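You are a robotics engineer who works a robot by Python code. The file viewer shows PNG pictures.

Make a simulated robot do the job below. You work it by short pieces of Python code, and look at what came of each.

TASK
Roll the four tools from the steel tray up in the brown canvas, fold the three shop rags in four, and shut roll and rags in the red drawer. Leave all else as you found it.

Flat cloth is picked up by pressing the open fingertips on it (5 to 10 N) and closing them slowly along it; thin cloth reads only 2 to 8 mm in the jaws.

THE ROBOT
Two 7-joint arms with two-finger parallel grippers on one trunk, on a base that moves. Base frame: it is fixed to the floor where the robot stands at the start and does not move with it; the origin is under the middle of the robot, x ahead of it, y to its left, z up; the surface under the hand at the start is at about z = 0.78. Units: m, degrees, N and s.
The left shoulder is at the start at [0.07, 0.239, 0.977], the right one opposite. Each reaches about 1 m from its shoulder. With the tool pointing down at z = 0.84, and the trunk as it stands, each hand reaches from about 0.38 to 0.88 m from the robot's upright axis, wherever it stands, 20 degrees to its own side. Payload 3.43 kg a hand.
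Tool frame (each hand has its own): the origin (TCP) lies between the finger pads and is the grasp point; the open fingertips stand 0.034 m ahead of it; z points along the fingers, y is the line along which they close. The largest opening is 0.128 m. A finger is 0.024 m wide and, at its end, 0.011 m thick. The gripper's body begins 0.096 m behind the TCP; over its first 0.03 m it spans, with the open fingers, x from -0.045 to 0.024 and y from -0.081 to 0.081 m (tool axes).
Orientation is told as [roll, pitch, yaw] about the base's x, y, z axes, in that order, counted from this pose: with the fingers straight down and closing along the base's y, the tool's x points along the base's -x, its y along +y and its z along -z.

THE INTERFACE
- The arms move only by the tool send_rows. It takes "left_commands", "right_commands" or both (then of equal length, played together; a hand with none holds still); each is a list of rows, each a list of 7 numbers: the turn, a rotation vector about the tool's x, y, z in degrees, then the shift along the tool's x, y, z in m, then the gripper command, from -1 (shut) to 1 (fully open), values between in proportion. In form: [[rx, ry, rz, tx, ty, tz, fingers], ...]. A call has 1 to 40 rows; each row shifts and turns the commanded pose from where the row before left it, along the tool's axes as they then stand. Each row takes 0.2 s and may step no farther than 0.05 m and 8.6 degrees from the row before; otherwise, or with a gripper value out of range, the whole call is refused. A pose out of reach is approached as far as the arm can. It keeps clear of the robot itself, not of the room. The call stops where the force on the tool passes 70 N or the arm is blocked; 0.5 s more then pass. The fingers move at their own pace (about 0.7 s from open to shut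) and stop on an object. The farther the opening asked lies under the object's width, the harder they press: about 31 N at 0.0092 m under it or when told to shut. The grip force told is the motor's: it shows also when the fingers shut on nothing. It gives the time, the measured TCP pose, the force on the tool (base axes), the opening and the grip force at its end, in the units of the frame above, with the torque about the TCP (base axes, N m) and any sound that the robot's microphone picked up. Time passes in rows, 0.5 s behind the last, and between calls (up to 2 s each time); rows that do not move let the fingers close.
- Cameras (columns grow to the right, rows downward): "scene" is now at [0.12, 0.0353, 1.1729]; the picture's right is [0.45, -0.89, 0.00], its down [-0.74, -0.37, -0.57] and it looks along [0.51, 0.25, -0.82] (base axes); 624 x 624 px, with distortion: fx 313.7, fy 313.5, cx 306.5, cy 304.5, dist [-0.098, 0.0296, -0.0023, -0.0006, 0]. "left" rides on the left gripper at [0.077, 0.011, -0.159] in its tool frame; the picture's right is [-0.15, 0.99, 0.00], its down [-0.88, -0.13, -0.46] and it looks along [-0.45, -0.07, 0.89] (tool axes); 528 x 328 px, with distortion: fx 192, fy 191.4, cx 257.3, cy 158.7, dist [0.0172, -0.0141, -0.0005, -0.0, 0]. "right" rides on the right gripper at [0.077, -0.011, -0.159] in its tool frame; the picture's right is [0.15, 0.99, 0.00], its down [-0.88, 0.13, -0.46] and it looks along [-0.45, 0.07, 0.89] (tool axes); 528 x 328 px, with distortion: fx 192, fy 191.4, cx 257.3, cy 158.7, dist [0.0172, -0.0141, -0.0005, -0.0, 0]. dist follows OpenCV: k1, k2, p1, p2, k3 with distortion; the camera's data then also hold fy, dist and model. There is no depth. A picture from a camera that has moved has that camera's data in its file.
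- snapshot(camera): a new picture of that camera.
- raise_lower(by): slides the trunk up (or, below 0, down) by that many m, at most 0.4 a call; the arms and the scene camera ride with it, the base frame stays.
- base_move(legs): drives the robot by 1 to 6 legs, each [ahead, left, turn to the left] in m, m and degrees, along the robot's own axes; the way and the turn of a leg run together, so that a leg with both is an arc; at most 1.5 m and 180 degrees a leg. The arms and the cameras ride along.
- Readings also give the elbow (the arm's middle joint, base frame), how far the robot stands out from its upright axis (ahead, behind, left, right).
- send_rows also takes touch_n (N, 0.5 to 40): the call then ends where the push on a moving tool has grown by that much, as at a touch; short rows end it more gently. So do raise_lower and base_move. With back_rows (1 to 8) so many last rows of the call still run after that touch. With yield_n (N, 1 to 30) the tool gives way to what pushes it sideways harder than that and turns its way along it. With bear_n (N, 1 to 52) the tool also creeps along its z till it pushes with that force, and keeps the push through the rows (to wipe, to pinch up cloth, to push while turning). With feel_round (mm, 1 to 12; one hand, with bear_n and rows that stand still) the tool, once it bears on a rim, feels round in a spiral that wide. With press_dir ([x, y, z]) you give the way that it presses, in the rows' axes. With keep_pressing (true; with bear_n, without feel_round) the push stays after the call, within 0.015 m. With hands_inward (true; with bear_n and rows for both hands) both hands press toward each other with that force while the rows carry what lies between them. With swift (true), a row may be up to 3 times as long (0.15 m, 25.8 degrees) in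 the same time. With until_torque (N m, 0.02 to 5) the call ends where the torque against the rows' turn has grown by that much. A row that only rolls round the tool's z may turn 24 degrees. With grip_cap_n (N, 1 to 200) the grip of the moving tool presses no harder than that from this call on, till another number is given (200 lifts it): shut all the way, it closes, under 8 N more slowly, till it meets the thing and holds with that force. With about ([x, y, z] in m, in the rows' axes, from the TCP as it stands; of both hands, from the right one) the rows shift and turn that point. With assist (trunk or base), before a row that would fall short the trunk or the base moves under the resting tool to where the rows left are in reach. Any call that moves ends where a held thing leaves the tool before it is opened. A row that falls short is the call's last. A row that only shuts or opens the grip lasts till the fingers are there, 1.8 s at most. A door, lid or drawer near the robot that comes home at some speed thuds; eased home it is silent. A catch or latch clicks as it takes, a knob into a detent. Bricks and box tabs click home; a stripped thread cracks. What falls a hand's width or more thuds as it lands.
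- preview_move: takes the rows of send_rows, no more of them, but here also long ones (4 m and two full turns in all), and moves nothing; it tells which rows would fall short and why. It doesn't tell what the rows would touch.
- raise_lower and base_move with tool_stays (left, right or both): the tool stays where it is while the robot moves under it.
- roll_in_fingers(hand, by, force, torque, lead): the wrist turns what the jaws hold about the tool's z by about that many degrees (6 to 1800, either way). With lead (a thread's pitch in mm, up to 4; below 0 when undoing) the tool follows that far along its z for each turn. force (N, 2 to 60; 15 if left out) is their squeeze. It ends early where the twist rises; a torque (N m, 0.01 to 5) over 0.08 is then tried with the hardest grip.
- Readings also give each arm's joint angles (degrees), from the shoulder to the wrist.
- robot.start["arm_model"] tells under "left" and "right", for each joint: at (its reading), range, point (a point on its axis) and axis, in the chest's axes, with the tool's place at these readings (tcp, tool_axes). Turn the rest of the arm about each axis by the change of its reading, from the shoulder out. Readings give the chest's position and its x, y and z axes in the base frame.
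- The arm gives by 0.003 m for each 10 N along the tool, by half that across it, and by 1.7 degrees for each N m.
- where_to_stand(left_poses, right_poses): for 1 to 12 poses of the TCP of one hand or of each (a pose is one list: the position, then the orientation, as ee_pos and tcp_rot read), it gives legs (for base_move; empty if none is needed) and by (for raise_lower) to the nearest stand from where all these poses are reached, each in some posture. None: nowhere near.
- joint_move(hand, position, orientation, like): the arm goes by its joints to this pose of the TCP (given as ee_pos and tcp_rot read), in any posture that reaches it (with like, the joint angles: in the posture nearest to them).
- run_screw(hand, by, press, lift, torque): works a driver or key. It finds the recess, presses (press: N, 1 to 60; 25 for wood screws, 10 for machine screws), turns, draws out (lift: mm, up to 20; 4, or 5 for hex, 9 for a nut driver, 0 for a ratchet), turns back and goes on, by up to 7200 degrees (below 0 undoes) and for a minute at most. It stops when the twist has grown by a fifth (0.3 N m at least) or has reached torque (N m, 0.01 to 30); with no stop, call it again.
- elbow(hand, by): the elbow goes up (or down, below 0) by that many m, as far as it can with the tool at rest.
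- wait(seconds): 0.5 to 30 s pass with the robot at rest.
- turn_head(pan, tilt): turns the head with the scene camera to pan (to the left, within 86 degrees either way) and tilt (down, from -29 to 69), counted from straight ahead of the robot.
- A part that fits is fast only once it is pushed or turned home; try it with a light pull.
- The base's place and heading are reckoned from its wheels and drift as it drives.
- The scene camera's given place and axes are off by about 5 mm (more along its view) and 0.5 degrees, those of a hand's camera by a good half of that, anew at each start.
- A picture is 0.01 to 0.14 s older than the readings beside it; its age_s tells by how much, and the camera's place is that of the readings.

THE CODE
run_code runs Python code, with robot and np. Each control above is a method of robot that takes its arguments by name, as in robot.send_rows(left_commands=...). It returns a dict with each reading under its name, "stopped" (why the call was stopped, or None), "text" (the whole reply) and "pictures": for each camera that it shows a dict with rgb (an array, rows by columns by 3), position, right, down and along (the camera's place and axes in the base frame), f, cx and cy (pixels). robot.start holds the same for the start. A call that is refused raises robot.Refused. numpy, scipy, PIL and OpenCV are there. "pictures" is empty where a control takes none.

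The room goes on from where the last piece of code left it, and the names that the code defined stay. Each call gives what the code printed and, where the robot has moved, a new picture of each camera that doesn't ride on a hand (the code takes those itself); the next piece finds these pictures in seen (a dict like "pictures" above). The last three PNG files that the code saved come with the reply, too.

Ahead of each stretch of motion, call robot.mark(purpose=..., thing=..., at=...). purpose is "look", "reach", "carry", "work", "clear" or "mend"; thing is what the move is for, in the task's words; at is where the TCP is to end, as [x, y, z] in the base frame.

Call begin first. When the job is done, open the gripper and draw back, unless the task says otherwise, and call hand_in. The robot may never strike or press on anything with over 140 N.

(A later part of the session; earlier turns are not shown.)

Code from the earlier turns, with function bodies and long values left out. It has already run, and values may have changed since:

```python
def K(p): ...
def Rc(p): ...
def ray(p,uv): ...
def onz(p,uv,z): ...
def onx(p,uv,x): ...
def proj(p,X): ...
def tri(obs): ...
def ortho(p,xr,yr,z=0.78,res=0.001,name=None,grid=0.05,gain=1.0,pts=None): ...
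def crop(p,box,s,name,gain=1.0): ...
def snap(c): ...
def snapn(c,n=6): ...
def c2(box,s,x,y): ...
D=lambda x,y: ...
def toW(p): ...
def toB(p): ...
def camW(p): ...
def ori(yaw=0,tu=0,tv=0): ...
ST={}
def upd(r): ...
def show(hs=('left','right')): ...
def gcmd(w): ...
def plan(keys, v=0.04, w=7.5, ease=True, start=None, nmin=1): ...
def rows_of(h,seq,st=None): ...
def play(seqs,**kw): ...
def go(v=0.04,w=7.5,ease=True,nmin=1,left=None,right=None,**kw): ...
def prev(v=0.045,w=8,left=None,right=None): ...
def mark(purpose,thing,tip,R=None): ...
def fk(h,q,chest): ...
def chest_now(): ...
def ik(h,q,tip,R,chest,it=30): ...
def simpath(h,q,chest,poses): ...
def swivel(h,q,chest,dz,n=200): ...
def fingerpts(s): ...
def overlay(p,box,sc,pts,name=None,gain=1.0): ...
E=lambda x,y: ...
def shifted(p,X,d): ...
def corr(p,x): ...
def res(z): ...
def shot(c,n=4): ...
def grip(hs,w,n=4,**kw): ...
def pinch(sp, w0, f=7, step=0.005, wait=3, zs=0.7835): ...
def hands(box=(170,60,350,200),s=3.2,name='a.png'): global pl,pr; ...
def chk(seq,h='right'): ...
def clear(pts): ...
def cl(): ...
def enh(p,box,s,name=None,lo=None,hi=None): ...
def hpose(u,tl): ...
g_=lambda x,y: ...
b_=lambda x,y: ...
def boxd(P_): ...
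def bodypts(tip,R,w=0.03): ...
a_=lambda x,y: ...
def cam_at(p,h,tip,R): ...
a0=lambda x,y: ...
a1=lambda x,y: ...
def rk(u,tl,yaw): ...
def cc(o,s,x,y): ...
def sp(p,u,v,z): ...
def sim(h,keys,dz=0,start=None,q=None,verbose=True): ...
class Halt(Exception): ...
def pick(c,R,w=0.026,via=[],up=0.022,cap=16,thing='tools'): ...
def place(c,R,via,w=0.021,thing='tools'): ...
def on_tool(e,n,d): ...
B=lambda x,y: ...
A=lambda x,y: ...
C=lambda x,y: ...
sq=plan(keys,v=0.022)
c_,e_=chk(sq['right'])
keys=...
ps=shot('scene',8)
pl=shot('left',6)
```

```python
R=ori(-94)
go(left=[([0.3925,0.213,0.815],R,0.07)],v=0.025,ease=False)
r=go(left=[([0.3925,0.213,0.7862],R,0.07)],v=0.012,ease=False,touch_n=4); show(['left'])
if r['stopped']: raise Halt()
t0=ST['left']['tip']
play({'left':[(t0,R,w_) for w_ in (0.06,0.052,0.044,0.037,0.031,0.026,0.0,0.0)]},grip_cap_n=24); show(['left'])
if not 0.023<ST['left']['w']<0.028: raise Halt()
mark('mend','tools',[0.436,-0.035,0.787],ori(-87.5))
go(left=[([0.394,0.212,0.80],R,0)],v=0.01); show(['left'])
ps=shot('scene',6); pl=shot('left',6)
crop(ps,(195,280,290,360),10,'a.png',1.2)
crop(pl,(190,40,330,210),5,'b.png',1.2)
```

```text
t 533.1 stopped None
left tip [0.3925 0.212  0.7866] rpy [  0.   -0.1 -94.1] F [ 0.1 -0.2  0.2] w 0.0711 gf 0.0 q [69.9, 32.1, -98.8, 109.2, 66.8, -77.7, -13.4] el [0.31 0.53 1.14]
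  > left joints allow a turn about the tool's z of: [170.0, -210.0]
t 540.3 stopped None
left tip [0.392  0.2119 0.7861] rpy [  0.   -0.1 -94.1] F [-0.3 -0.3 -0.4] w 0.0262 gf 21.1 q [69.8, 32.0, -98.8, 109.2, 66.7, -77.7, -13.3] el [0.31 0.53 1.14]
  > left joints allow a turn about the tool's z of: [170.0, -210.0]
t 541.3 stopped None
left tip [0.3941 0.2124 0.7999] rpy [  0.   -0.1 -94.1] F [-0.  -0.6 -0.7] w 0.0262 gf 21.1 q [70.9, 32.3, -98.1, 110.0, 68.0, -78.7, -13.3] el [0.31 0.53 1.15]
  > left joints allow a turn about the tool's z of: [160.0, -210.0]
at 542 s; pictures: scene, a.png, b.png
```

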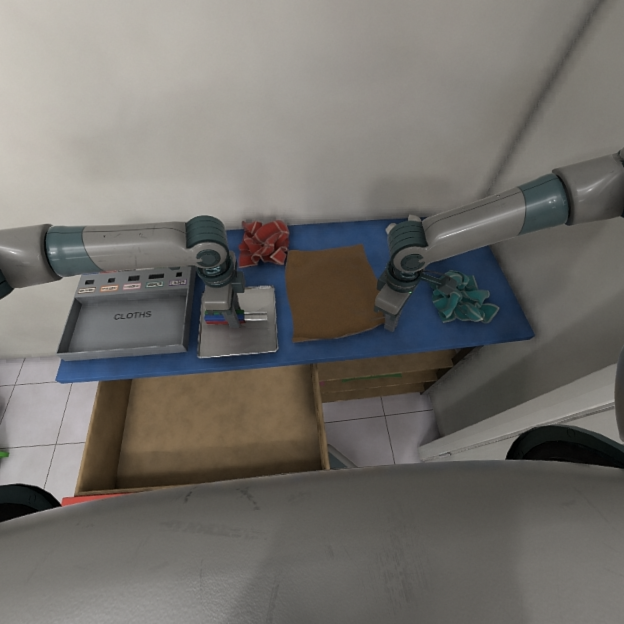

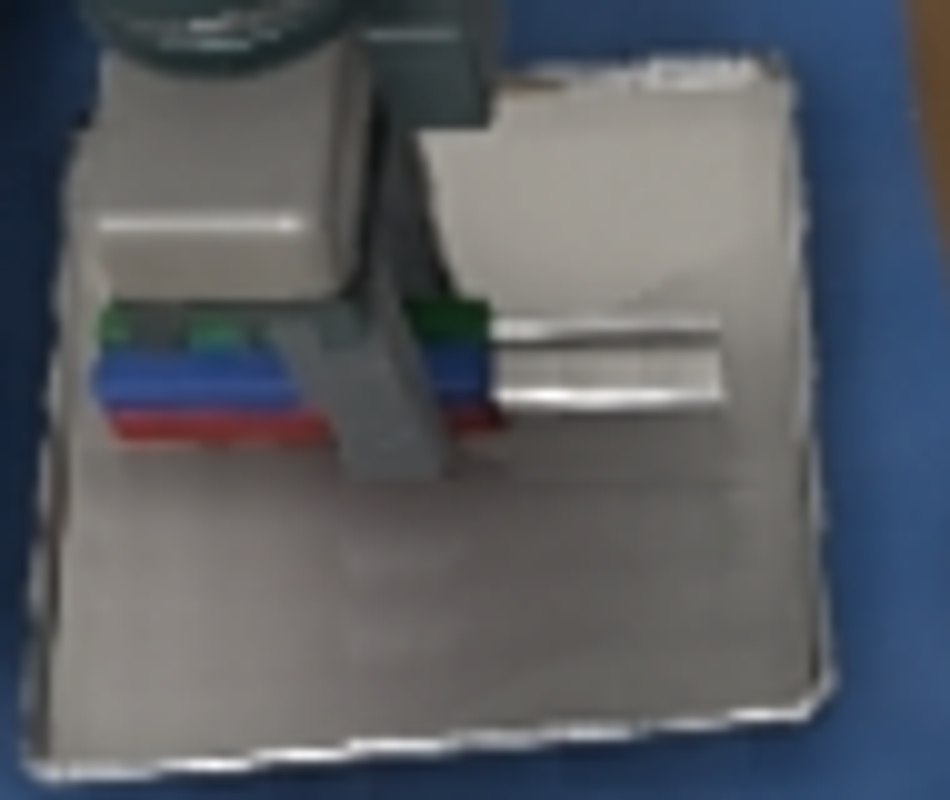

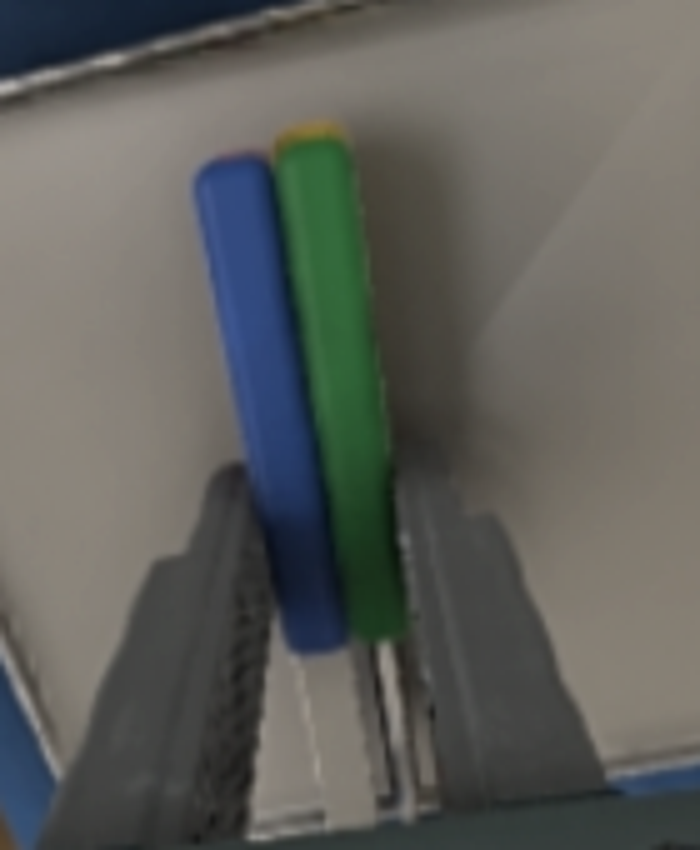

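```python
Rt=ori(-87.5)
keys={'left':[([0.398,0.20,0.816],R,0),([0.425,0.05,0.818],ori(-89),0),([0.436,-0.03,0.808],Rt,0),([0.436,-0.035,0.796],Rt,0),([0.436,-0.035,0.7868],Rt,0)]}
r=go(**keys,v=0.025); show(['left','right'])
if r['stopped']: raise Halt()
go(left=[(None,None,0.034)],grip_cap_n=200)
mark('work','brown canvas',[0.337,0.067,0.782],ori(-45))
go(left=[([0.436,-0.034,0.826],Rt,0.036),([0.39,0.025,0.84],ori(-65),0.044),([0.338,0.067,0.822],ori(-45),0.048)],v=0.035); show(['left'])
ps=shot('scene',6); ortho(ps,(0.30,0.66),(-0.22,0.14),z=0.784,res=0.0004,grid=0.02,gain=1.6,name='a.png')
pl=shot('left',6); ortho(pl,(0.30,0.48),(-0.06,0.12),z=0.784,res=0.00025,grid=0.01,gain=1.5,name='b.png')
```

```text
t 547.8 stopped None
left tip [ 0.4369 -0.0342  0.7868] rpy [ -0.    0.4 -87.4] F [-0.  -0.5 -0.5] w 0.0262 gf 21.3 q [69.5, -1.4, -95.7, 77.4, 70.6, -81.1, -6.3] el [0.35 0.29 1.12]
right tip [ 0.3412 -0.162   0.7906] rpy [-0.3  6.6 47.9] F [0.3 0.2 0.9] w 0.0011 gf 30.7 q [87.7, 41.6, -125.2, 118.0, 72.7, -64.8, 33.5] el [ 0.29 -0.41  1.24]
  > left joints allow a turn about the tool's z of: [160.0, -210.0]
t 550.8 stopped None
left tip [0.3375 0.0676 0.821 ] rpy [  0.   -0.3 -44.8] F [ 0.  -0.9  0.2] w 0.0467 gf 0.3 q [66.3, 14.7, -92.6, 110.4, 65.0, -89.8, 51.1] el [0.34 0.41 1.11]
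  > left joints allow a turn about the tool's z of: [230.0, -140.0]
at 551 s; pictures: scene, a.png, b.png
```

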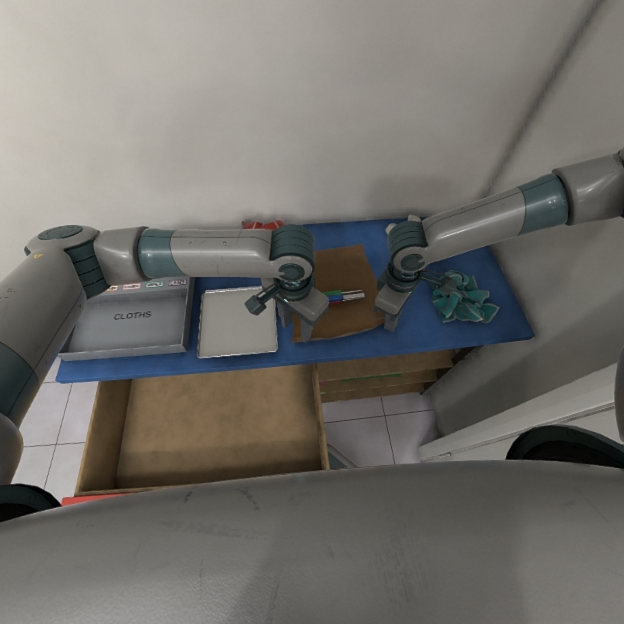

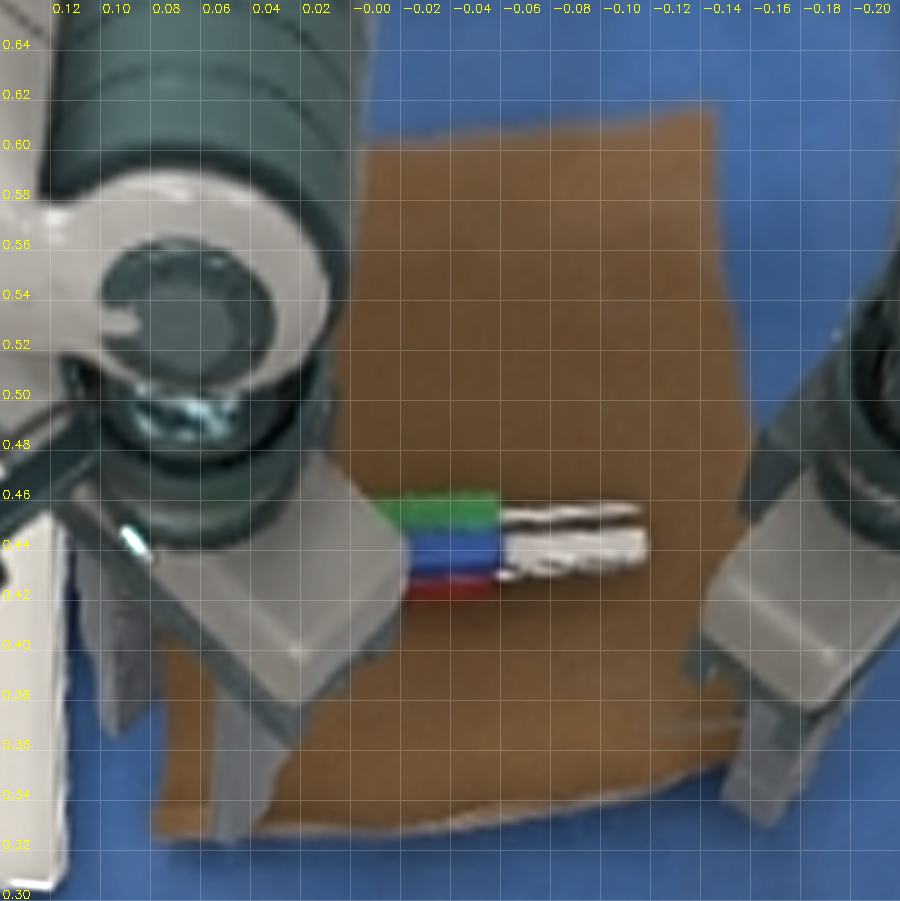

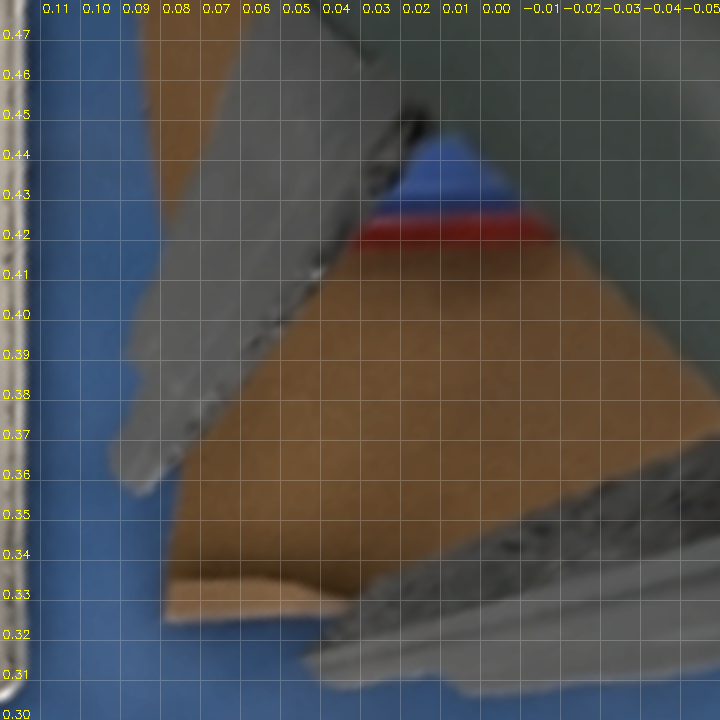

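```python
RL=ori(-58)
pinch({'left':((0.333,0.069),RL,0)},0.038,f=7,step=0.007,wait=2)
mark('work','brown canvas',[0.462,0.066,0.80],ori(-88))
pathL=[(0.338,0.068,0.797,-60),(0.362,0.066,0.838,-70),(0.41,0.066,0.863,-82),(0.452,0.066,0.852,-88),(0.470,0.066,0.826,-88)]
pathR=[(0.345,-0.159,0.798,51),(0.371,-0.156,0.839,64),(0.42,-0.155,0.864,80),(0.462,-0.154,0.853,91),(0.480,-0.153,0.826,92)]
keys={'left':[([u,v_,z],ori(y),0) for u,v_,z,y in pathL],'right':[([u,v_,z],ori(y,t,t),0) for (u,v_,z,y),t in zip(pathR,(-4,-3,-2,0,0))]}
sq=plan(keys,v=0.013)
c_,e_=chk(sq['right'])
if c_>0.02 and ST['left']['w']>0.0008:
    play(sq); show(['left','right']); cl()
    ps=shot('scene',6); crop(ps,(280,235,395,325),9,'a.png',1.6)
    hands((130,50,390,230),3.4,'b.png')
```

```text
t 560.2 stopped None
left tip [0.3343 0.0691 0.781 ] rpy [  0.3   0.3 -57.7] F [1.8 1.1 7.3] w 0.0023 gf 10.1 q [64.7, 14.2, -96.6, 107.3, 62.4, -86.1, 37.5] el [0.33 0.4  1.09]
  > left joints allow a turn about the tool's z of: [220.0, -160.0]
right clear 0.037 err 0.000 [  90.   38. -120.   98.   86.  -61.  -31.]
t 564.2 stopped None
left tip [0.4687 0.065  0.8236] rpy [ -0.1  -0.3 -88.5] F [-0.1 -0.6  0.4] w 0.0019 gf 9.6 q [73.5, 11.5, -94.4, 86.9, 74.0, -81.3, -11.5] el [0.36 0.38 1.15]
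right tip [ 0.48   -0.1531  0.8258] rpy [ 0.1  0.  92.1] F [-0.   0.1  0.3] w 0.0011 gf 30.6 q [91.8, 38.0, -121.9, 98.9, 86.2, -59.4, -30.2] el [ 0.31 -0.39  1.27]
  > left joints allow a turn about the tool's z of: [160.0, -210.0]
  > right joints allow a turn about the tool's z of: [200.0, -140.0]
clear now 0.066 stands out [0.66, 0.3, 0.36, 0.57] chest [-0.1116  0.0867  1.2778]
at 564 s; pictures: scene, a.png, b.png
```

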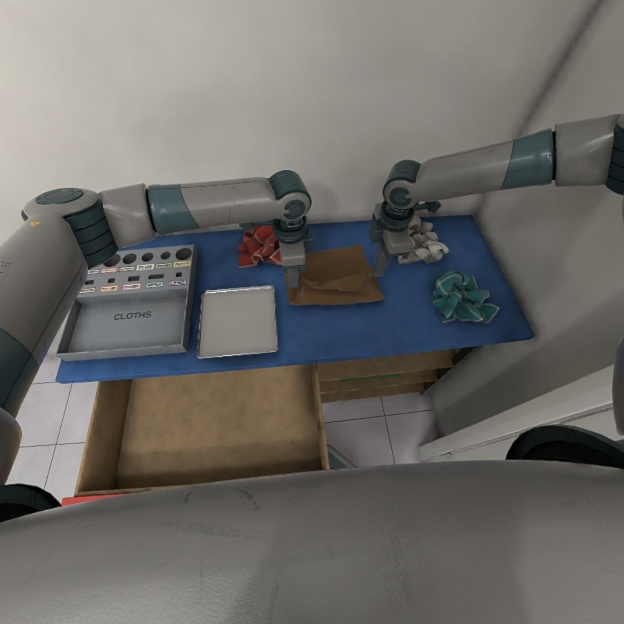

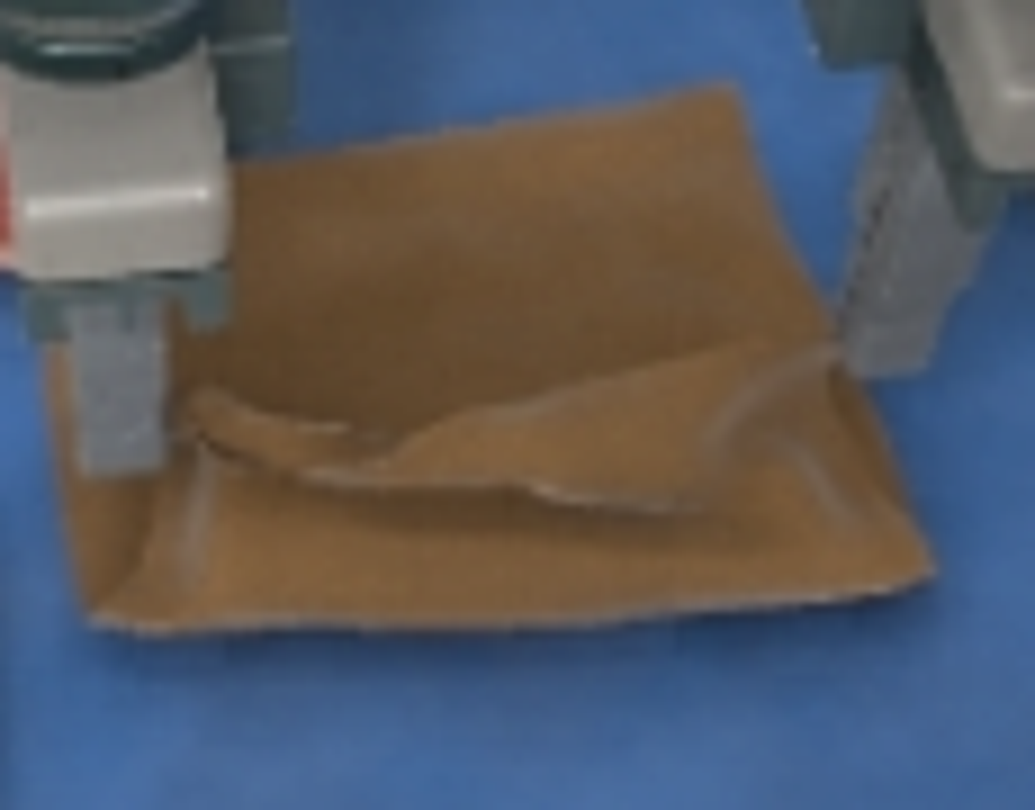

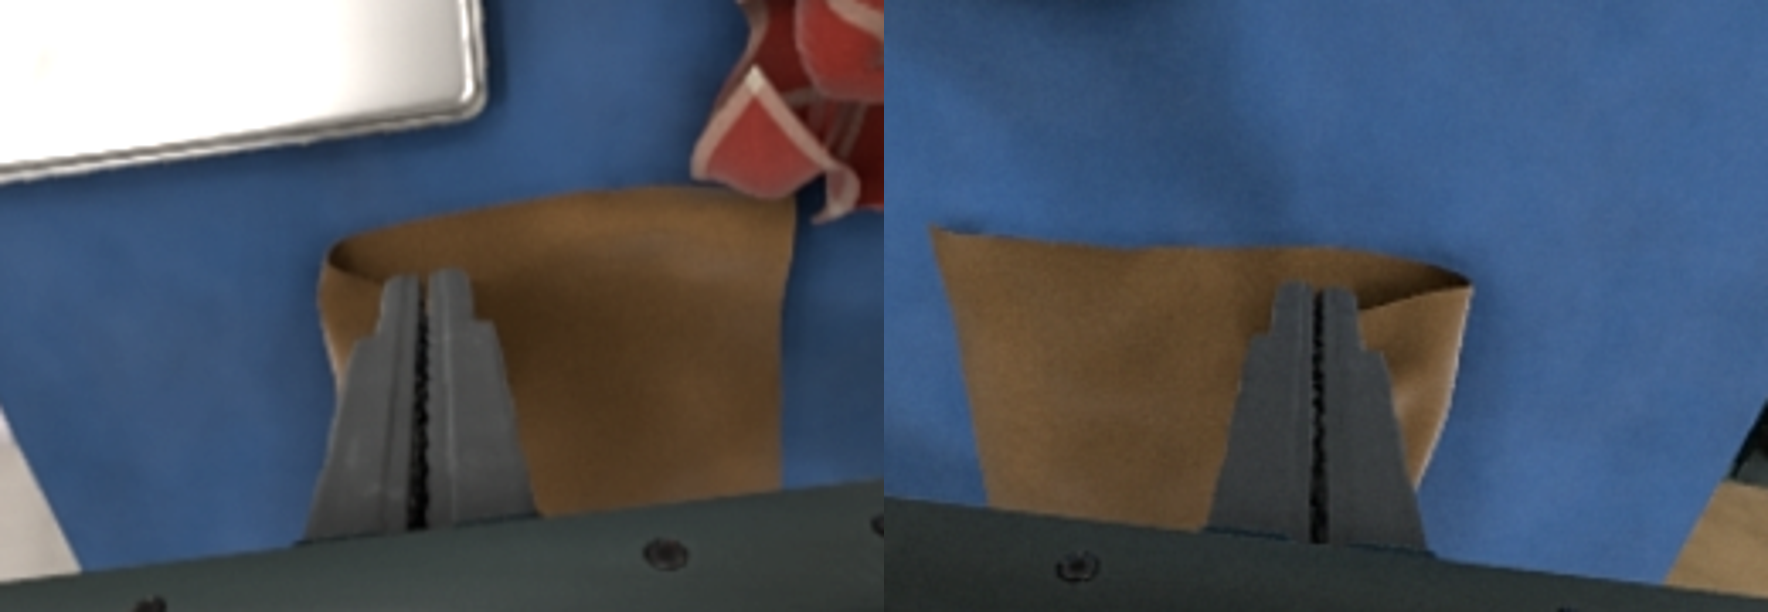

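```python
import inspect
show(['left','right']) if True else None
p=shot('scene',1)
from PIL import Image
Image.fromarray(p['rgb']).resize((1248,1248),Image.LANCZOS).save('s.png')
```

```text
t 564.2 stopped None
left tip [0.4687 0.065  0.8236] rpy [ -0.1  -0.3 -88.5] F [-0.1 -0.6  0.4] w 0.0019 gf 9.6 q [73.5, 11.5, -94.4, 86.9, 74.0, -81.3, -11.5] el [0.36 0.38 1.15]
right tip [ 0.48   -0.1531  0.8258] rpy [ 0.1  0.  92.1] F [-0.   0.1  0.3] w 0.0011 gf 30.6 q [91.8, 38.0, -121.9, 98.9, 86.2, -59.4, -30.2] el [ 0.31 -0.39  1.27]
  > left joints allow a turn about the tool's z of: [160.0, -210.0]
  > right joints allow a turn about the tool's z of: [200.0, -140.0]
at 564 s; pictures: s.png
```

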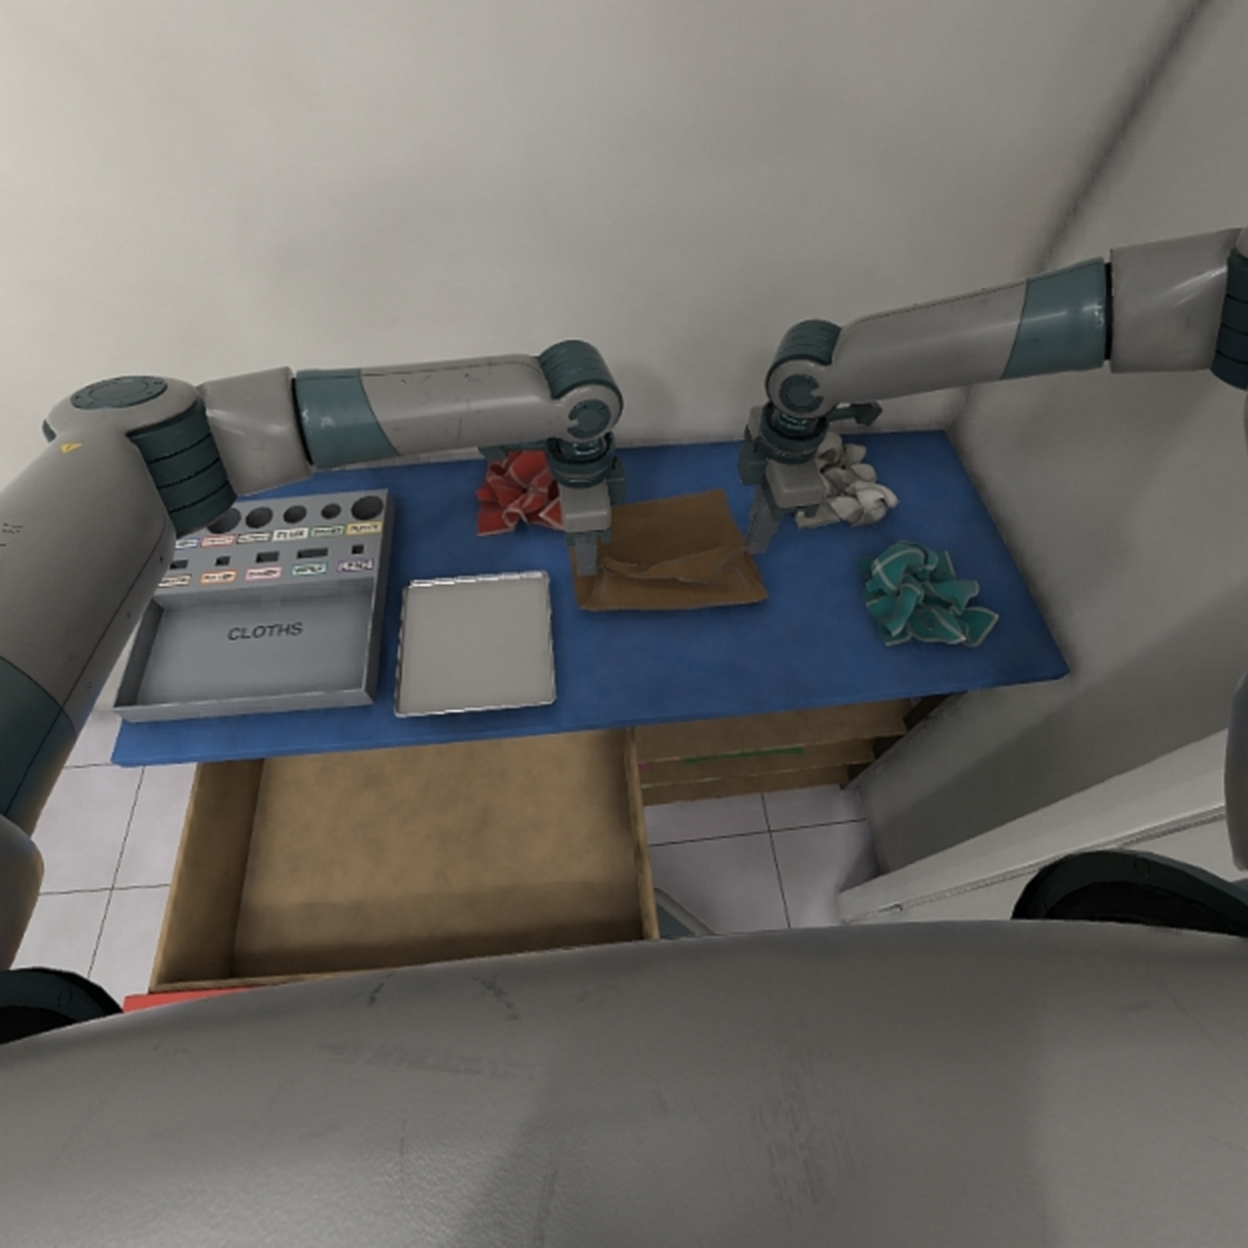

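```python
p=shot('scene',4)
crop(p,(270,230,400,320),10,'s.png',1.5)
pl=shot('left',3); pr=shot('right',3)
crop(pl,(140,20,400,220),4.5,'a.png',1.6); crop(pr,(130,20,390,220),4.5,'b.png',1.5)
```

```text
at 564 s; pictures: s.png, a.png, b.png
```

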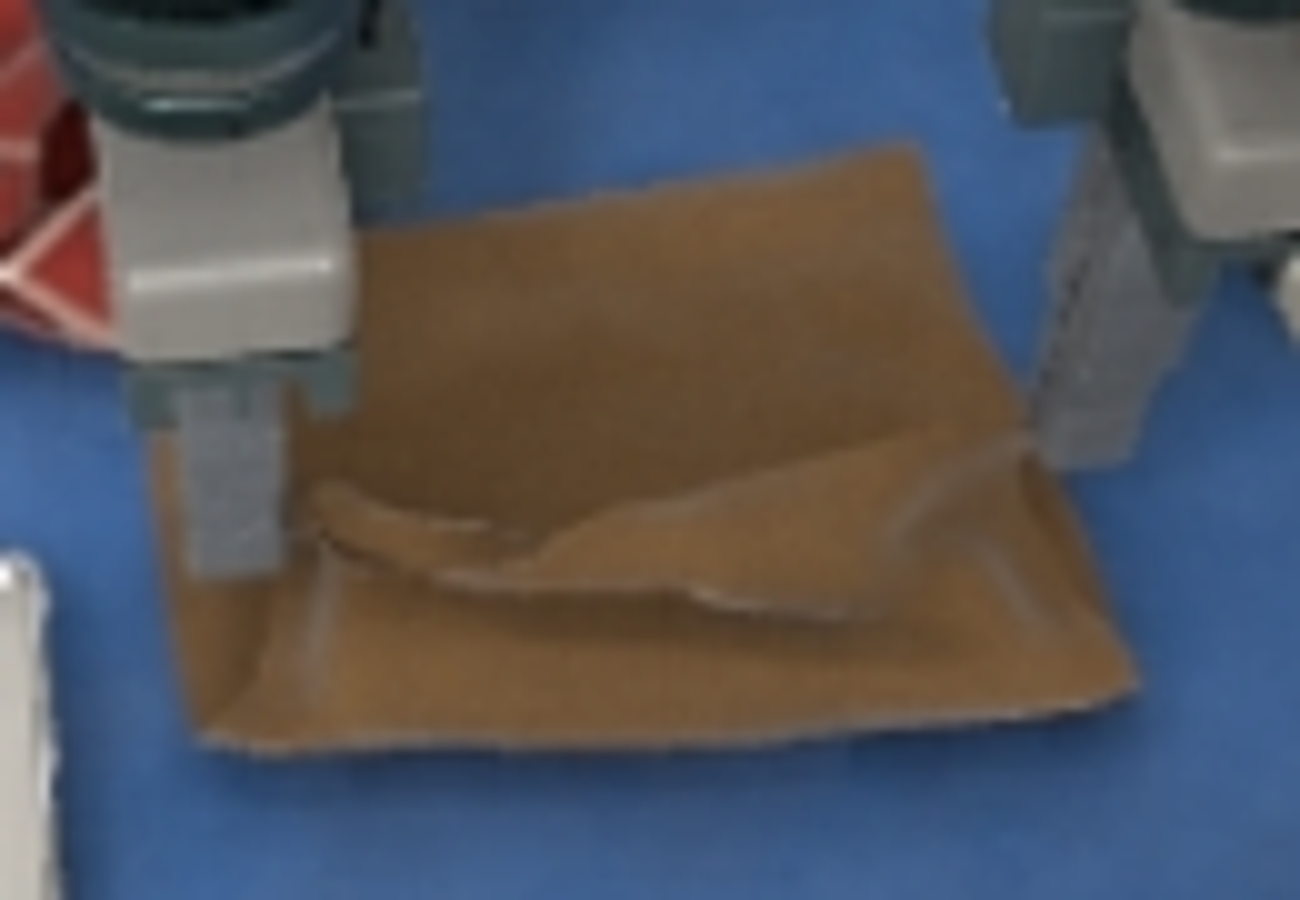

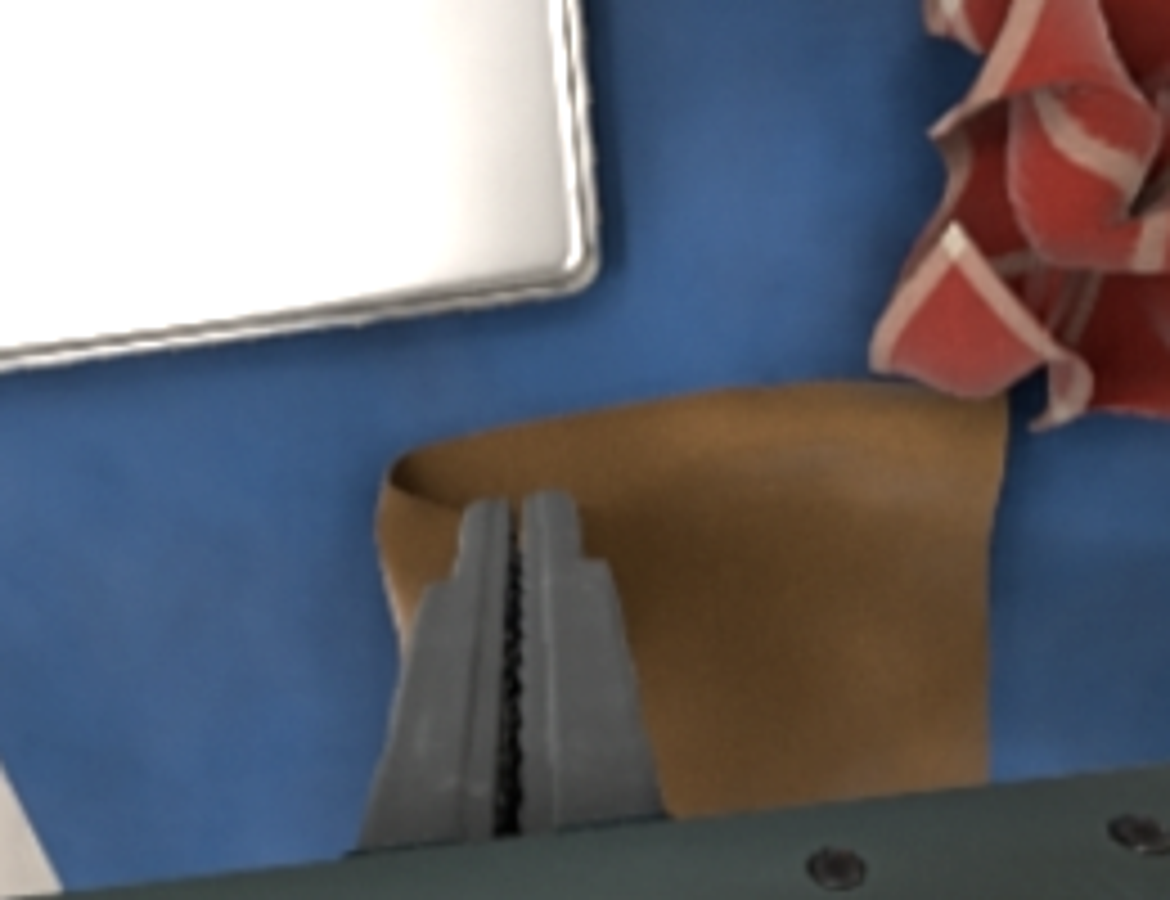

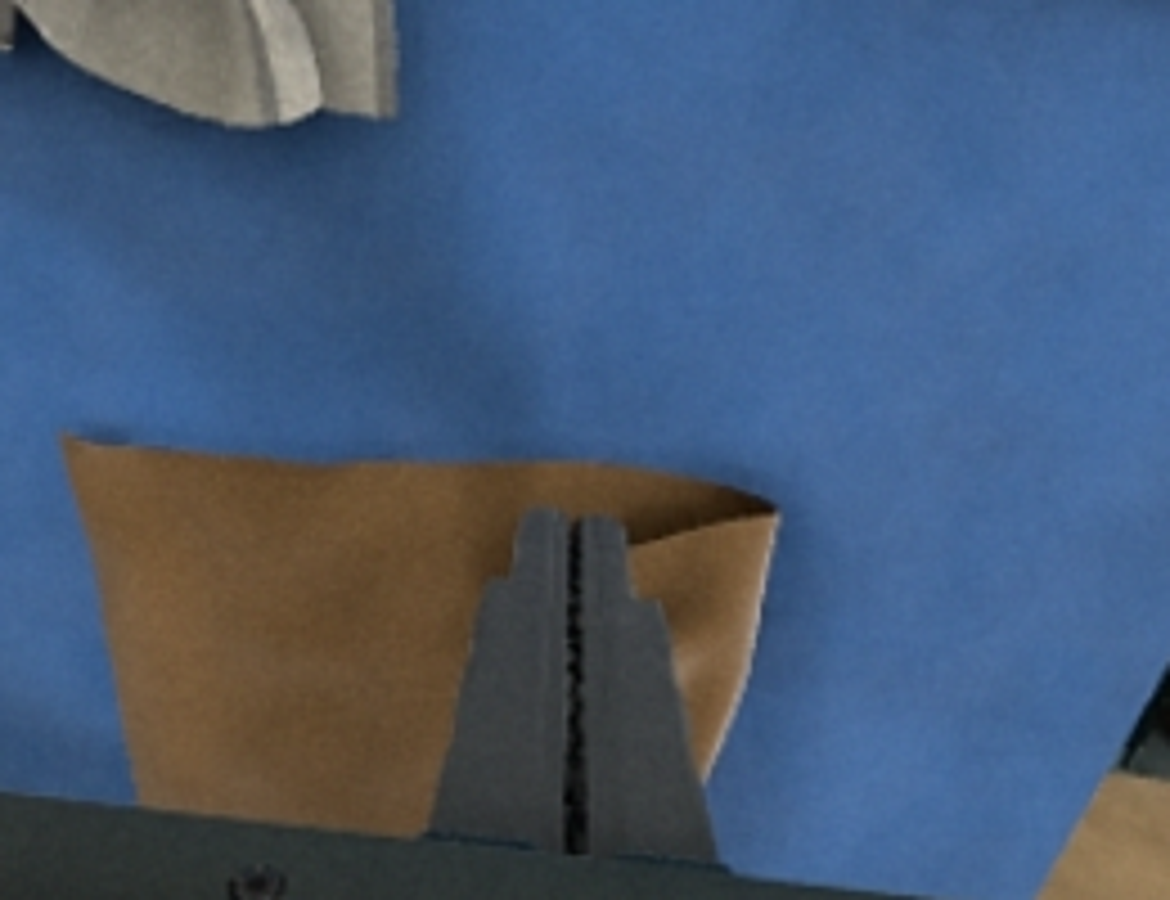

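```python
mark('work','brown canvas',[0.476,0.069,0.80])
go(v=0.008,left=[([0.475,0.069,0.816],None,None),([0.476,0.069,0.806],None,None)],right=[([0.486,-0.158,0.816],None,None),([0.487,-0.158,0.806],None,None)],touch_n=3)
show(['left','right'])
p=shot('scene',4)
crop(p,(270,230,400,320),10,'s.png',1.5)
hands((150,40,380,220),4)
```

```text
t 565.8 stopped None
left tip [0.4755 0.0695 0.806 ] rpy [ -0.2  -0.3 -88.5] F [-0.2 -0.8  0.4] w 0.0019 gf 10.1 q [72.2, 11.4, -94.8, 84.6, 73.1, -79.9, -13.5] el [0.36 0.38 1.14]
right tip [ 0.4871 -0.1574  0.806 ] rpy [ 0.1  0.  92.1] F [0.1 0.2 0.8] w 0.0011 gf 31.0 q [89.6, 37.4, -121.8, 95.9, 85.8, -58.3, -31.8] el [ 0.31 -0.39  1.26]
  > left joints allow a turn about the tool's z of: [160.0, -210.0]
  > right joints allow a turn about the tool's z of: [200.0, -140.0]
at 566 s; pictures: scene, s.png, a.png
```

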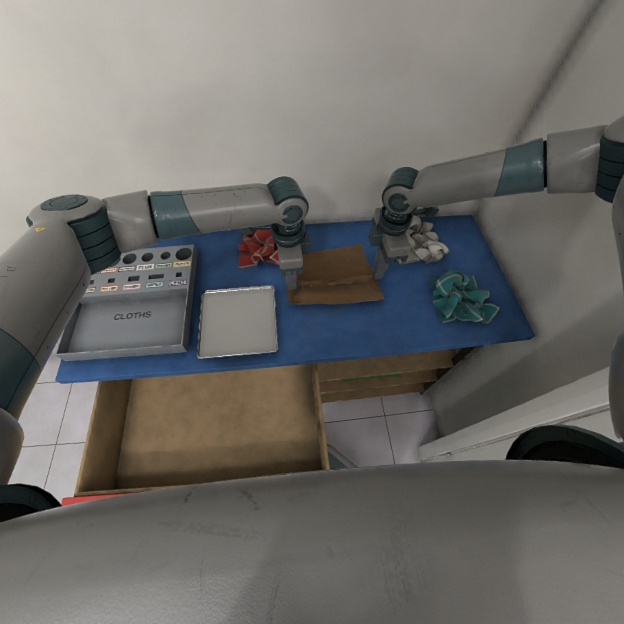

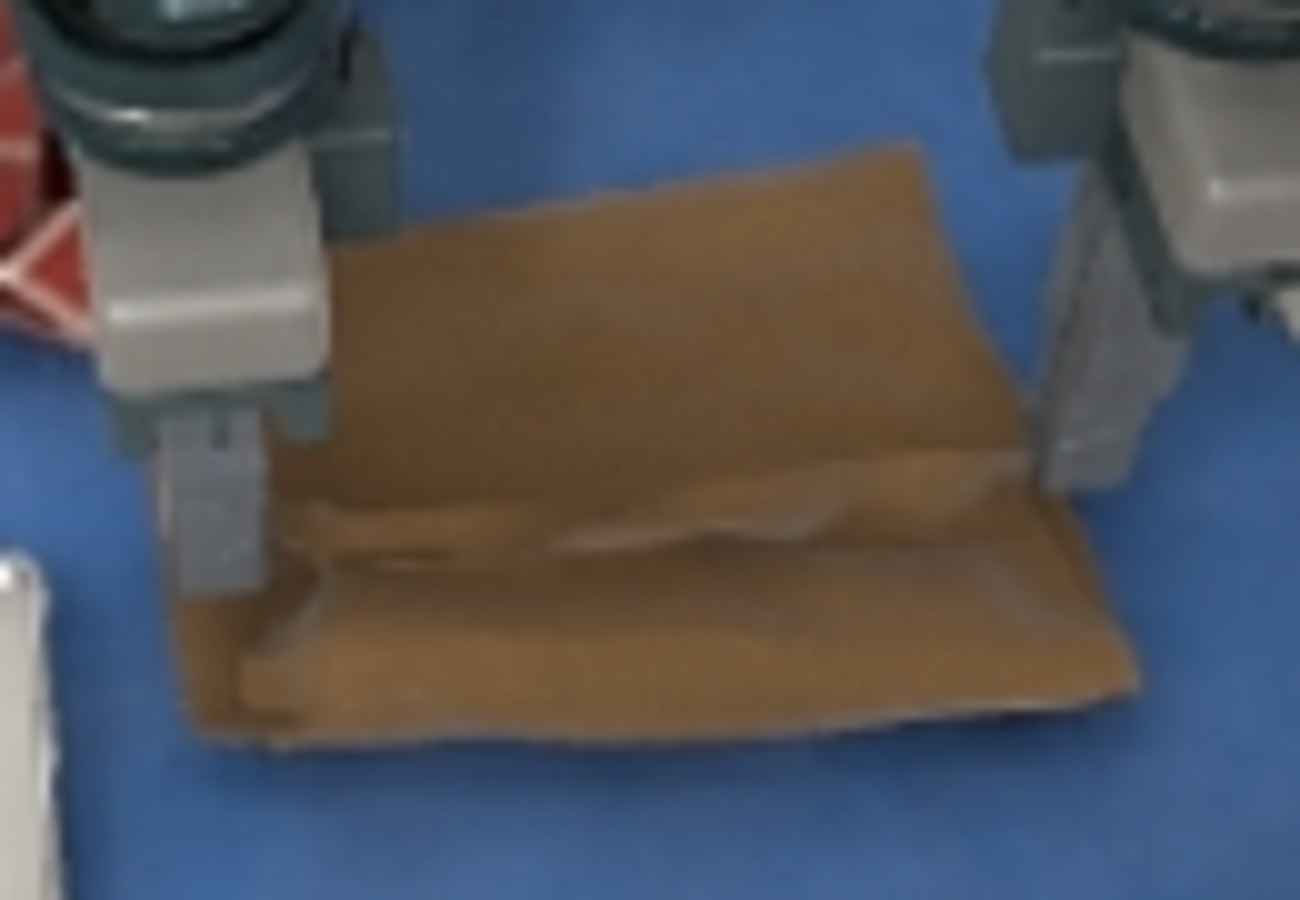

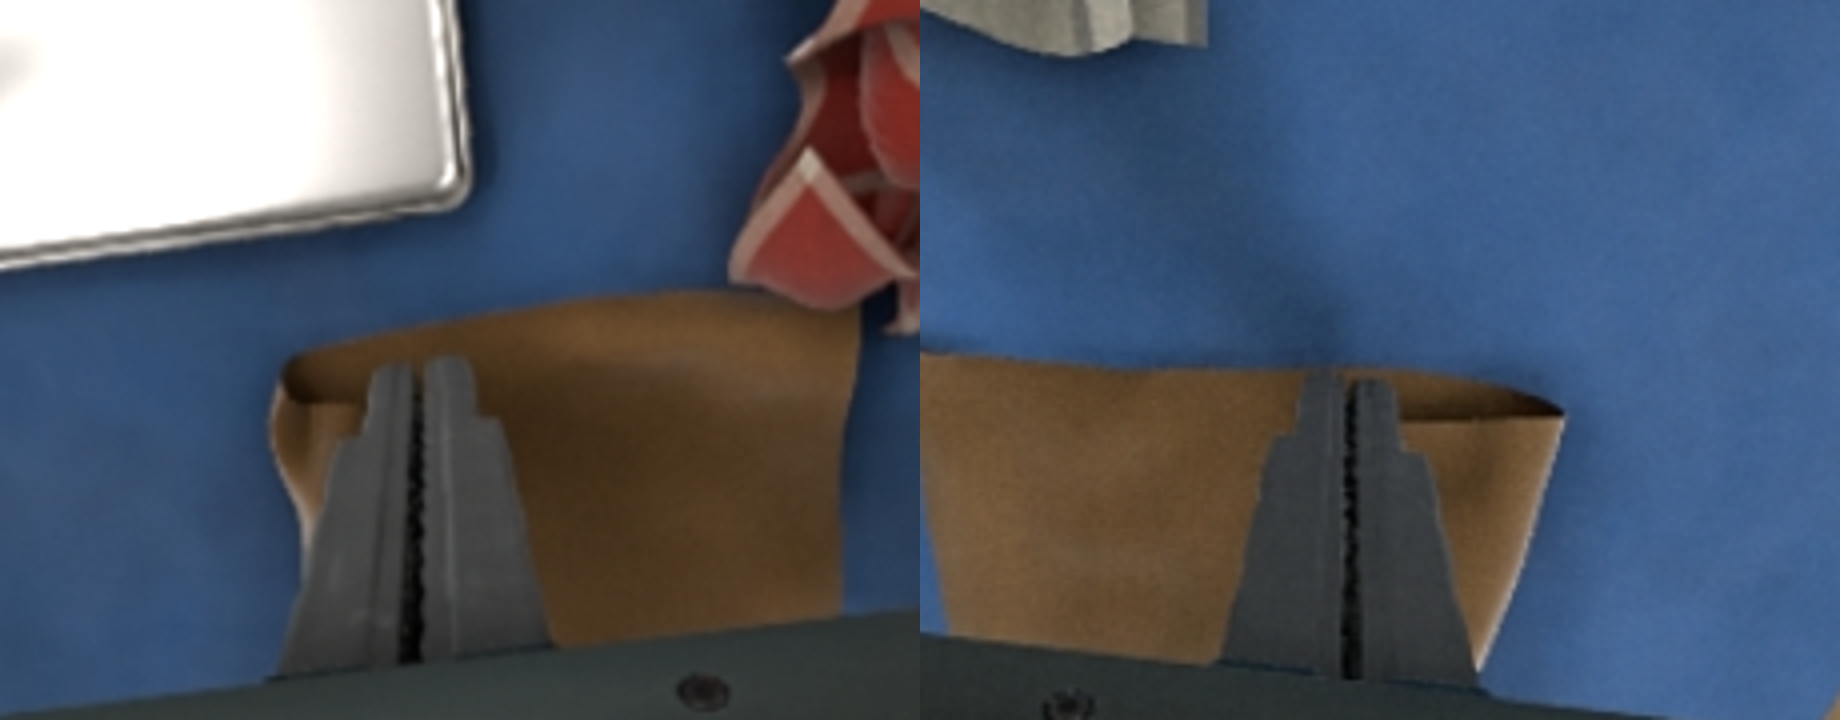

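```python
go(v=0.006,left=[([0.481,0.073,0.798],None,None),([0.482,0.073,0.792],None,None)],right=[([0.491,-0.161,0.798],None,None),([0.492,-0.161,0.792],None,None)],touch_n=3)
show(['left','right'])
p=shot('scene',4)
crop(p,(270,230,400,320),10,'s.png',1.5)
hands((150,40,380,220),4)
```

```text
t 567.8 stopped None
left tip [0.4819 0.0725 0.7922] rpy [ -0.1  -0.3 -88.5] F [ 0.  -0.9  0.3] w 0.0019 gf 9.6 q [71.2, 11.2, -95.1, 82.4, 72.5, -78.8, -15.1] el [0.35 0.38 1.14]
right tip [ 0.4924 -0.1608  0.7926] rpy [ 0.1  0.  92.1] F [-0.3  0.2  1.2] w 0.0011 gf 30.9 q [88.1, 37.0, -121.6, 93.7, 85.6, -57.4, -33.2] el [ 0.31 -0.38  1.25]
  > left joints allow a turn about the tool's z of: [160.0, -220.0]
  > right joints allow a turn about the tool's z of: [200.0, -130.0]
at 568 s; pictures: scene, s.png, a.png
```

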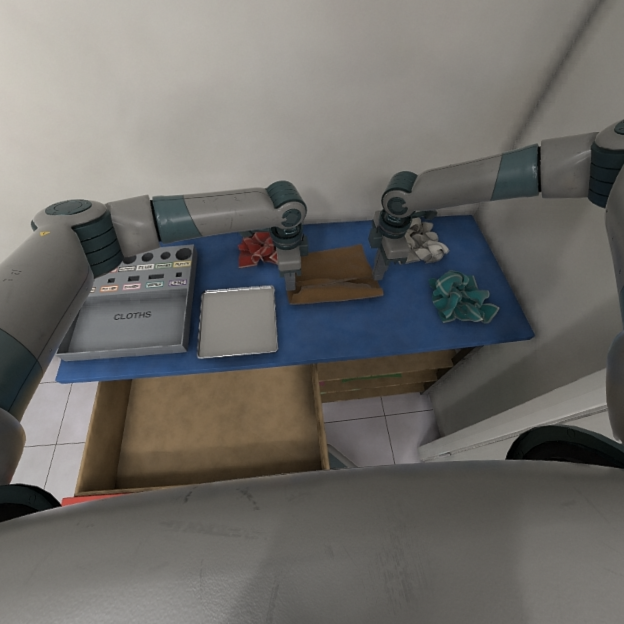

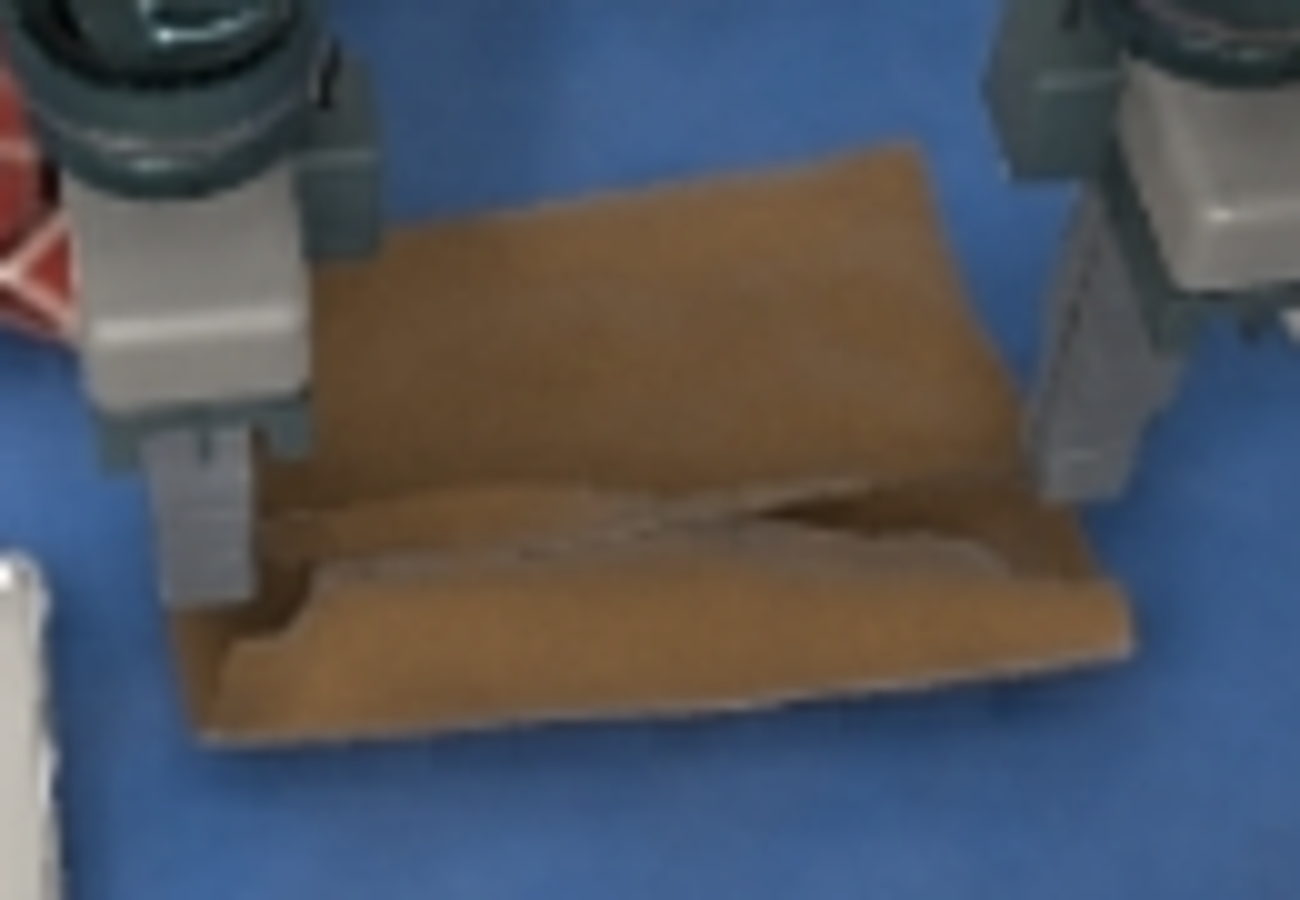

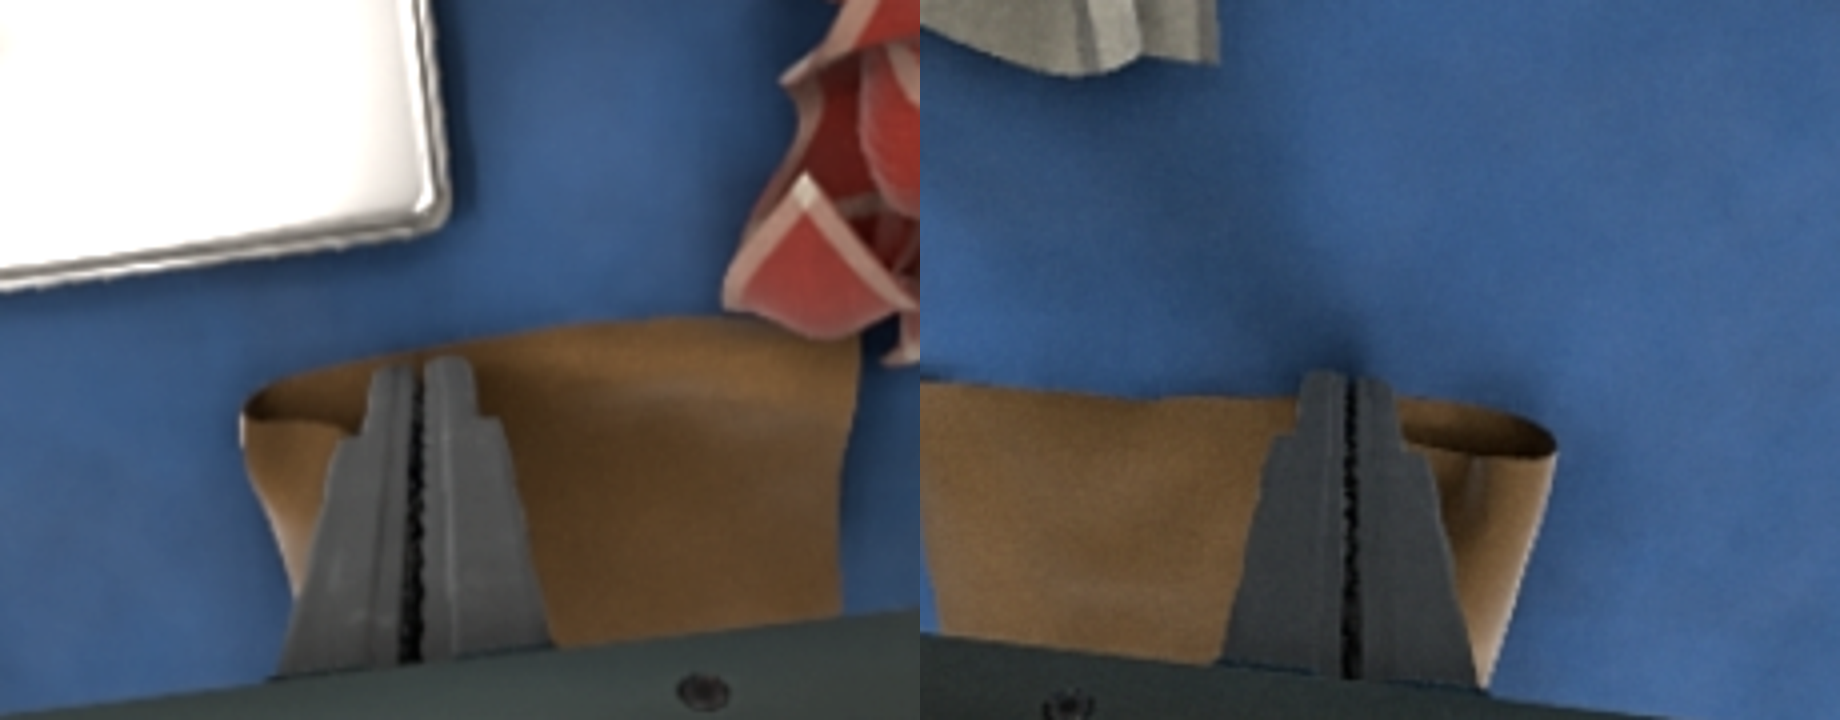

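```python
mark('clear','brown canvas',[0.49,0.075,0.83])
go(v=0.012,nmin=2,left=[([0.482,0.074,0.793],None,0.016)],right=[([0.492,-0.162,0.793],None,0.016)])
go(v=0.02,left=[([0.483,0.080,0.812],None,0.018),([0.50,0.078,0.845],None,0.03)],right=[([0.493,-0.168,0.812],None,0.018),([0.51,-0.166,0.845],None,0.03)])
show(['left','right'])
p=shot('scene',4)
crop(p,(270,230,400,320),10,'s.png',1.5)
hands((150,40,380,220),4)
```

```text
t 570.7 stopped None
left tip [0.5001 0.0784 0.8451] rpy [ -0.4  -0.1 -88.6] F [-0.  -0.5  0. ] w 0.0308 gf 0.1 q [75.1, 11.9, -92.3, 82.7, 76.3, -82.8, -16.9] el [0.36 0.39 1.17]
right tip [ 0.5102 -0.1661  0.845 ] rpy [ 0.   0.1 92.1] F [0.4 0.1 0.1] w 0.0304 gf 0.0 q [92.8, 38.0, -120.1, 93.9, 90.0, -61.5, -36.3] el [ 0.31 -0.39  1.28]
  > left joints allow a turn about the tool's z of: [150.0, -210.0]
  > right joints allow a turn about the tool's z of: [210.0, -130.0]
at 571 s; pictures: scene, s.png, a.png
```

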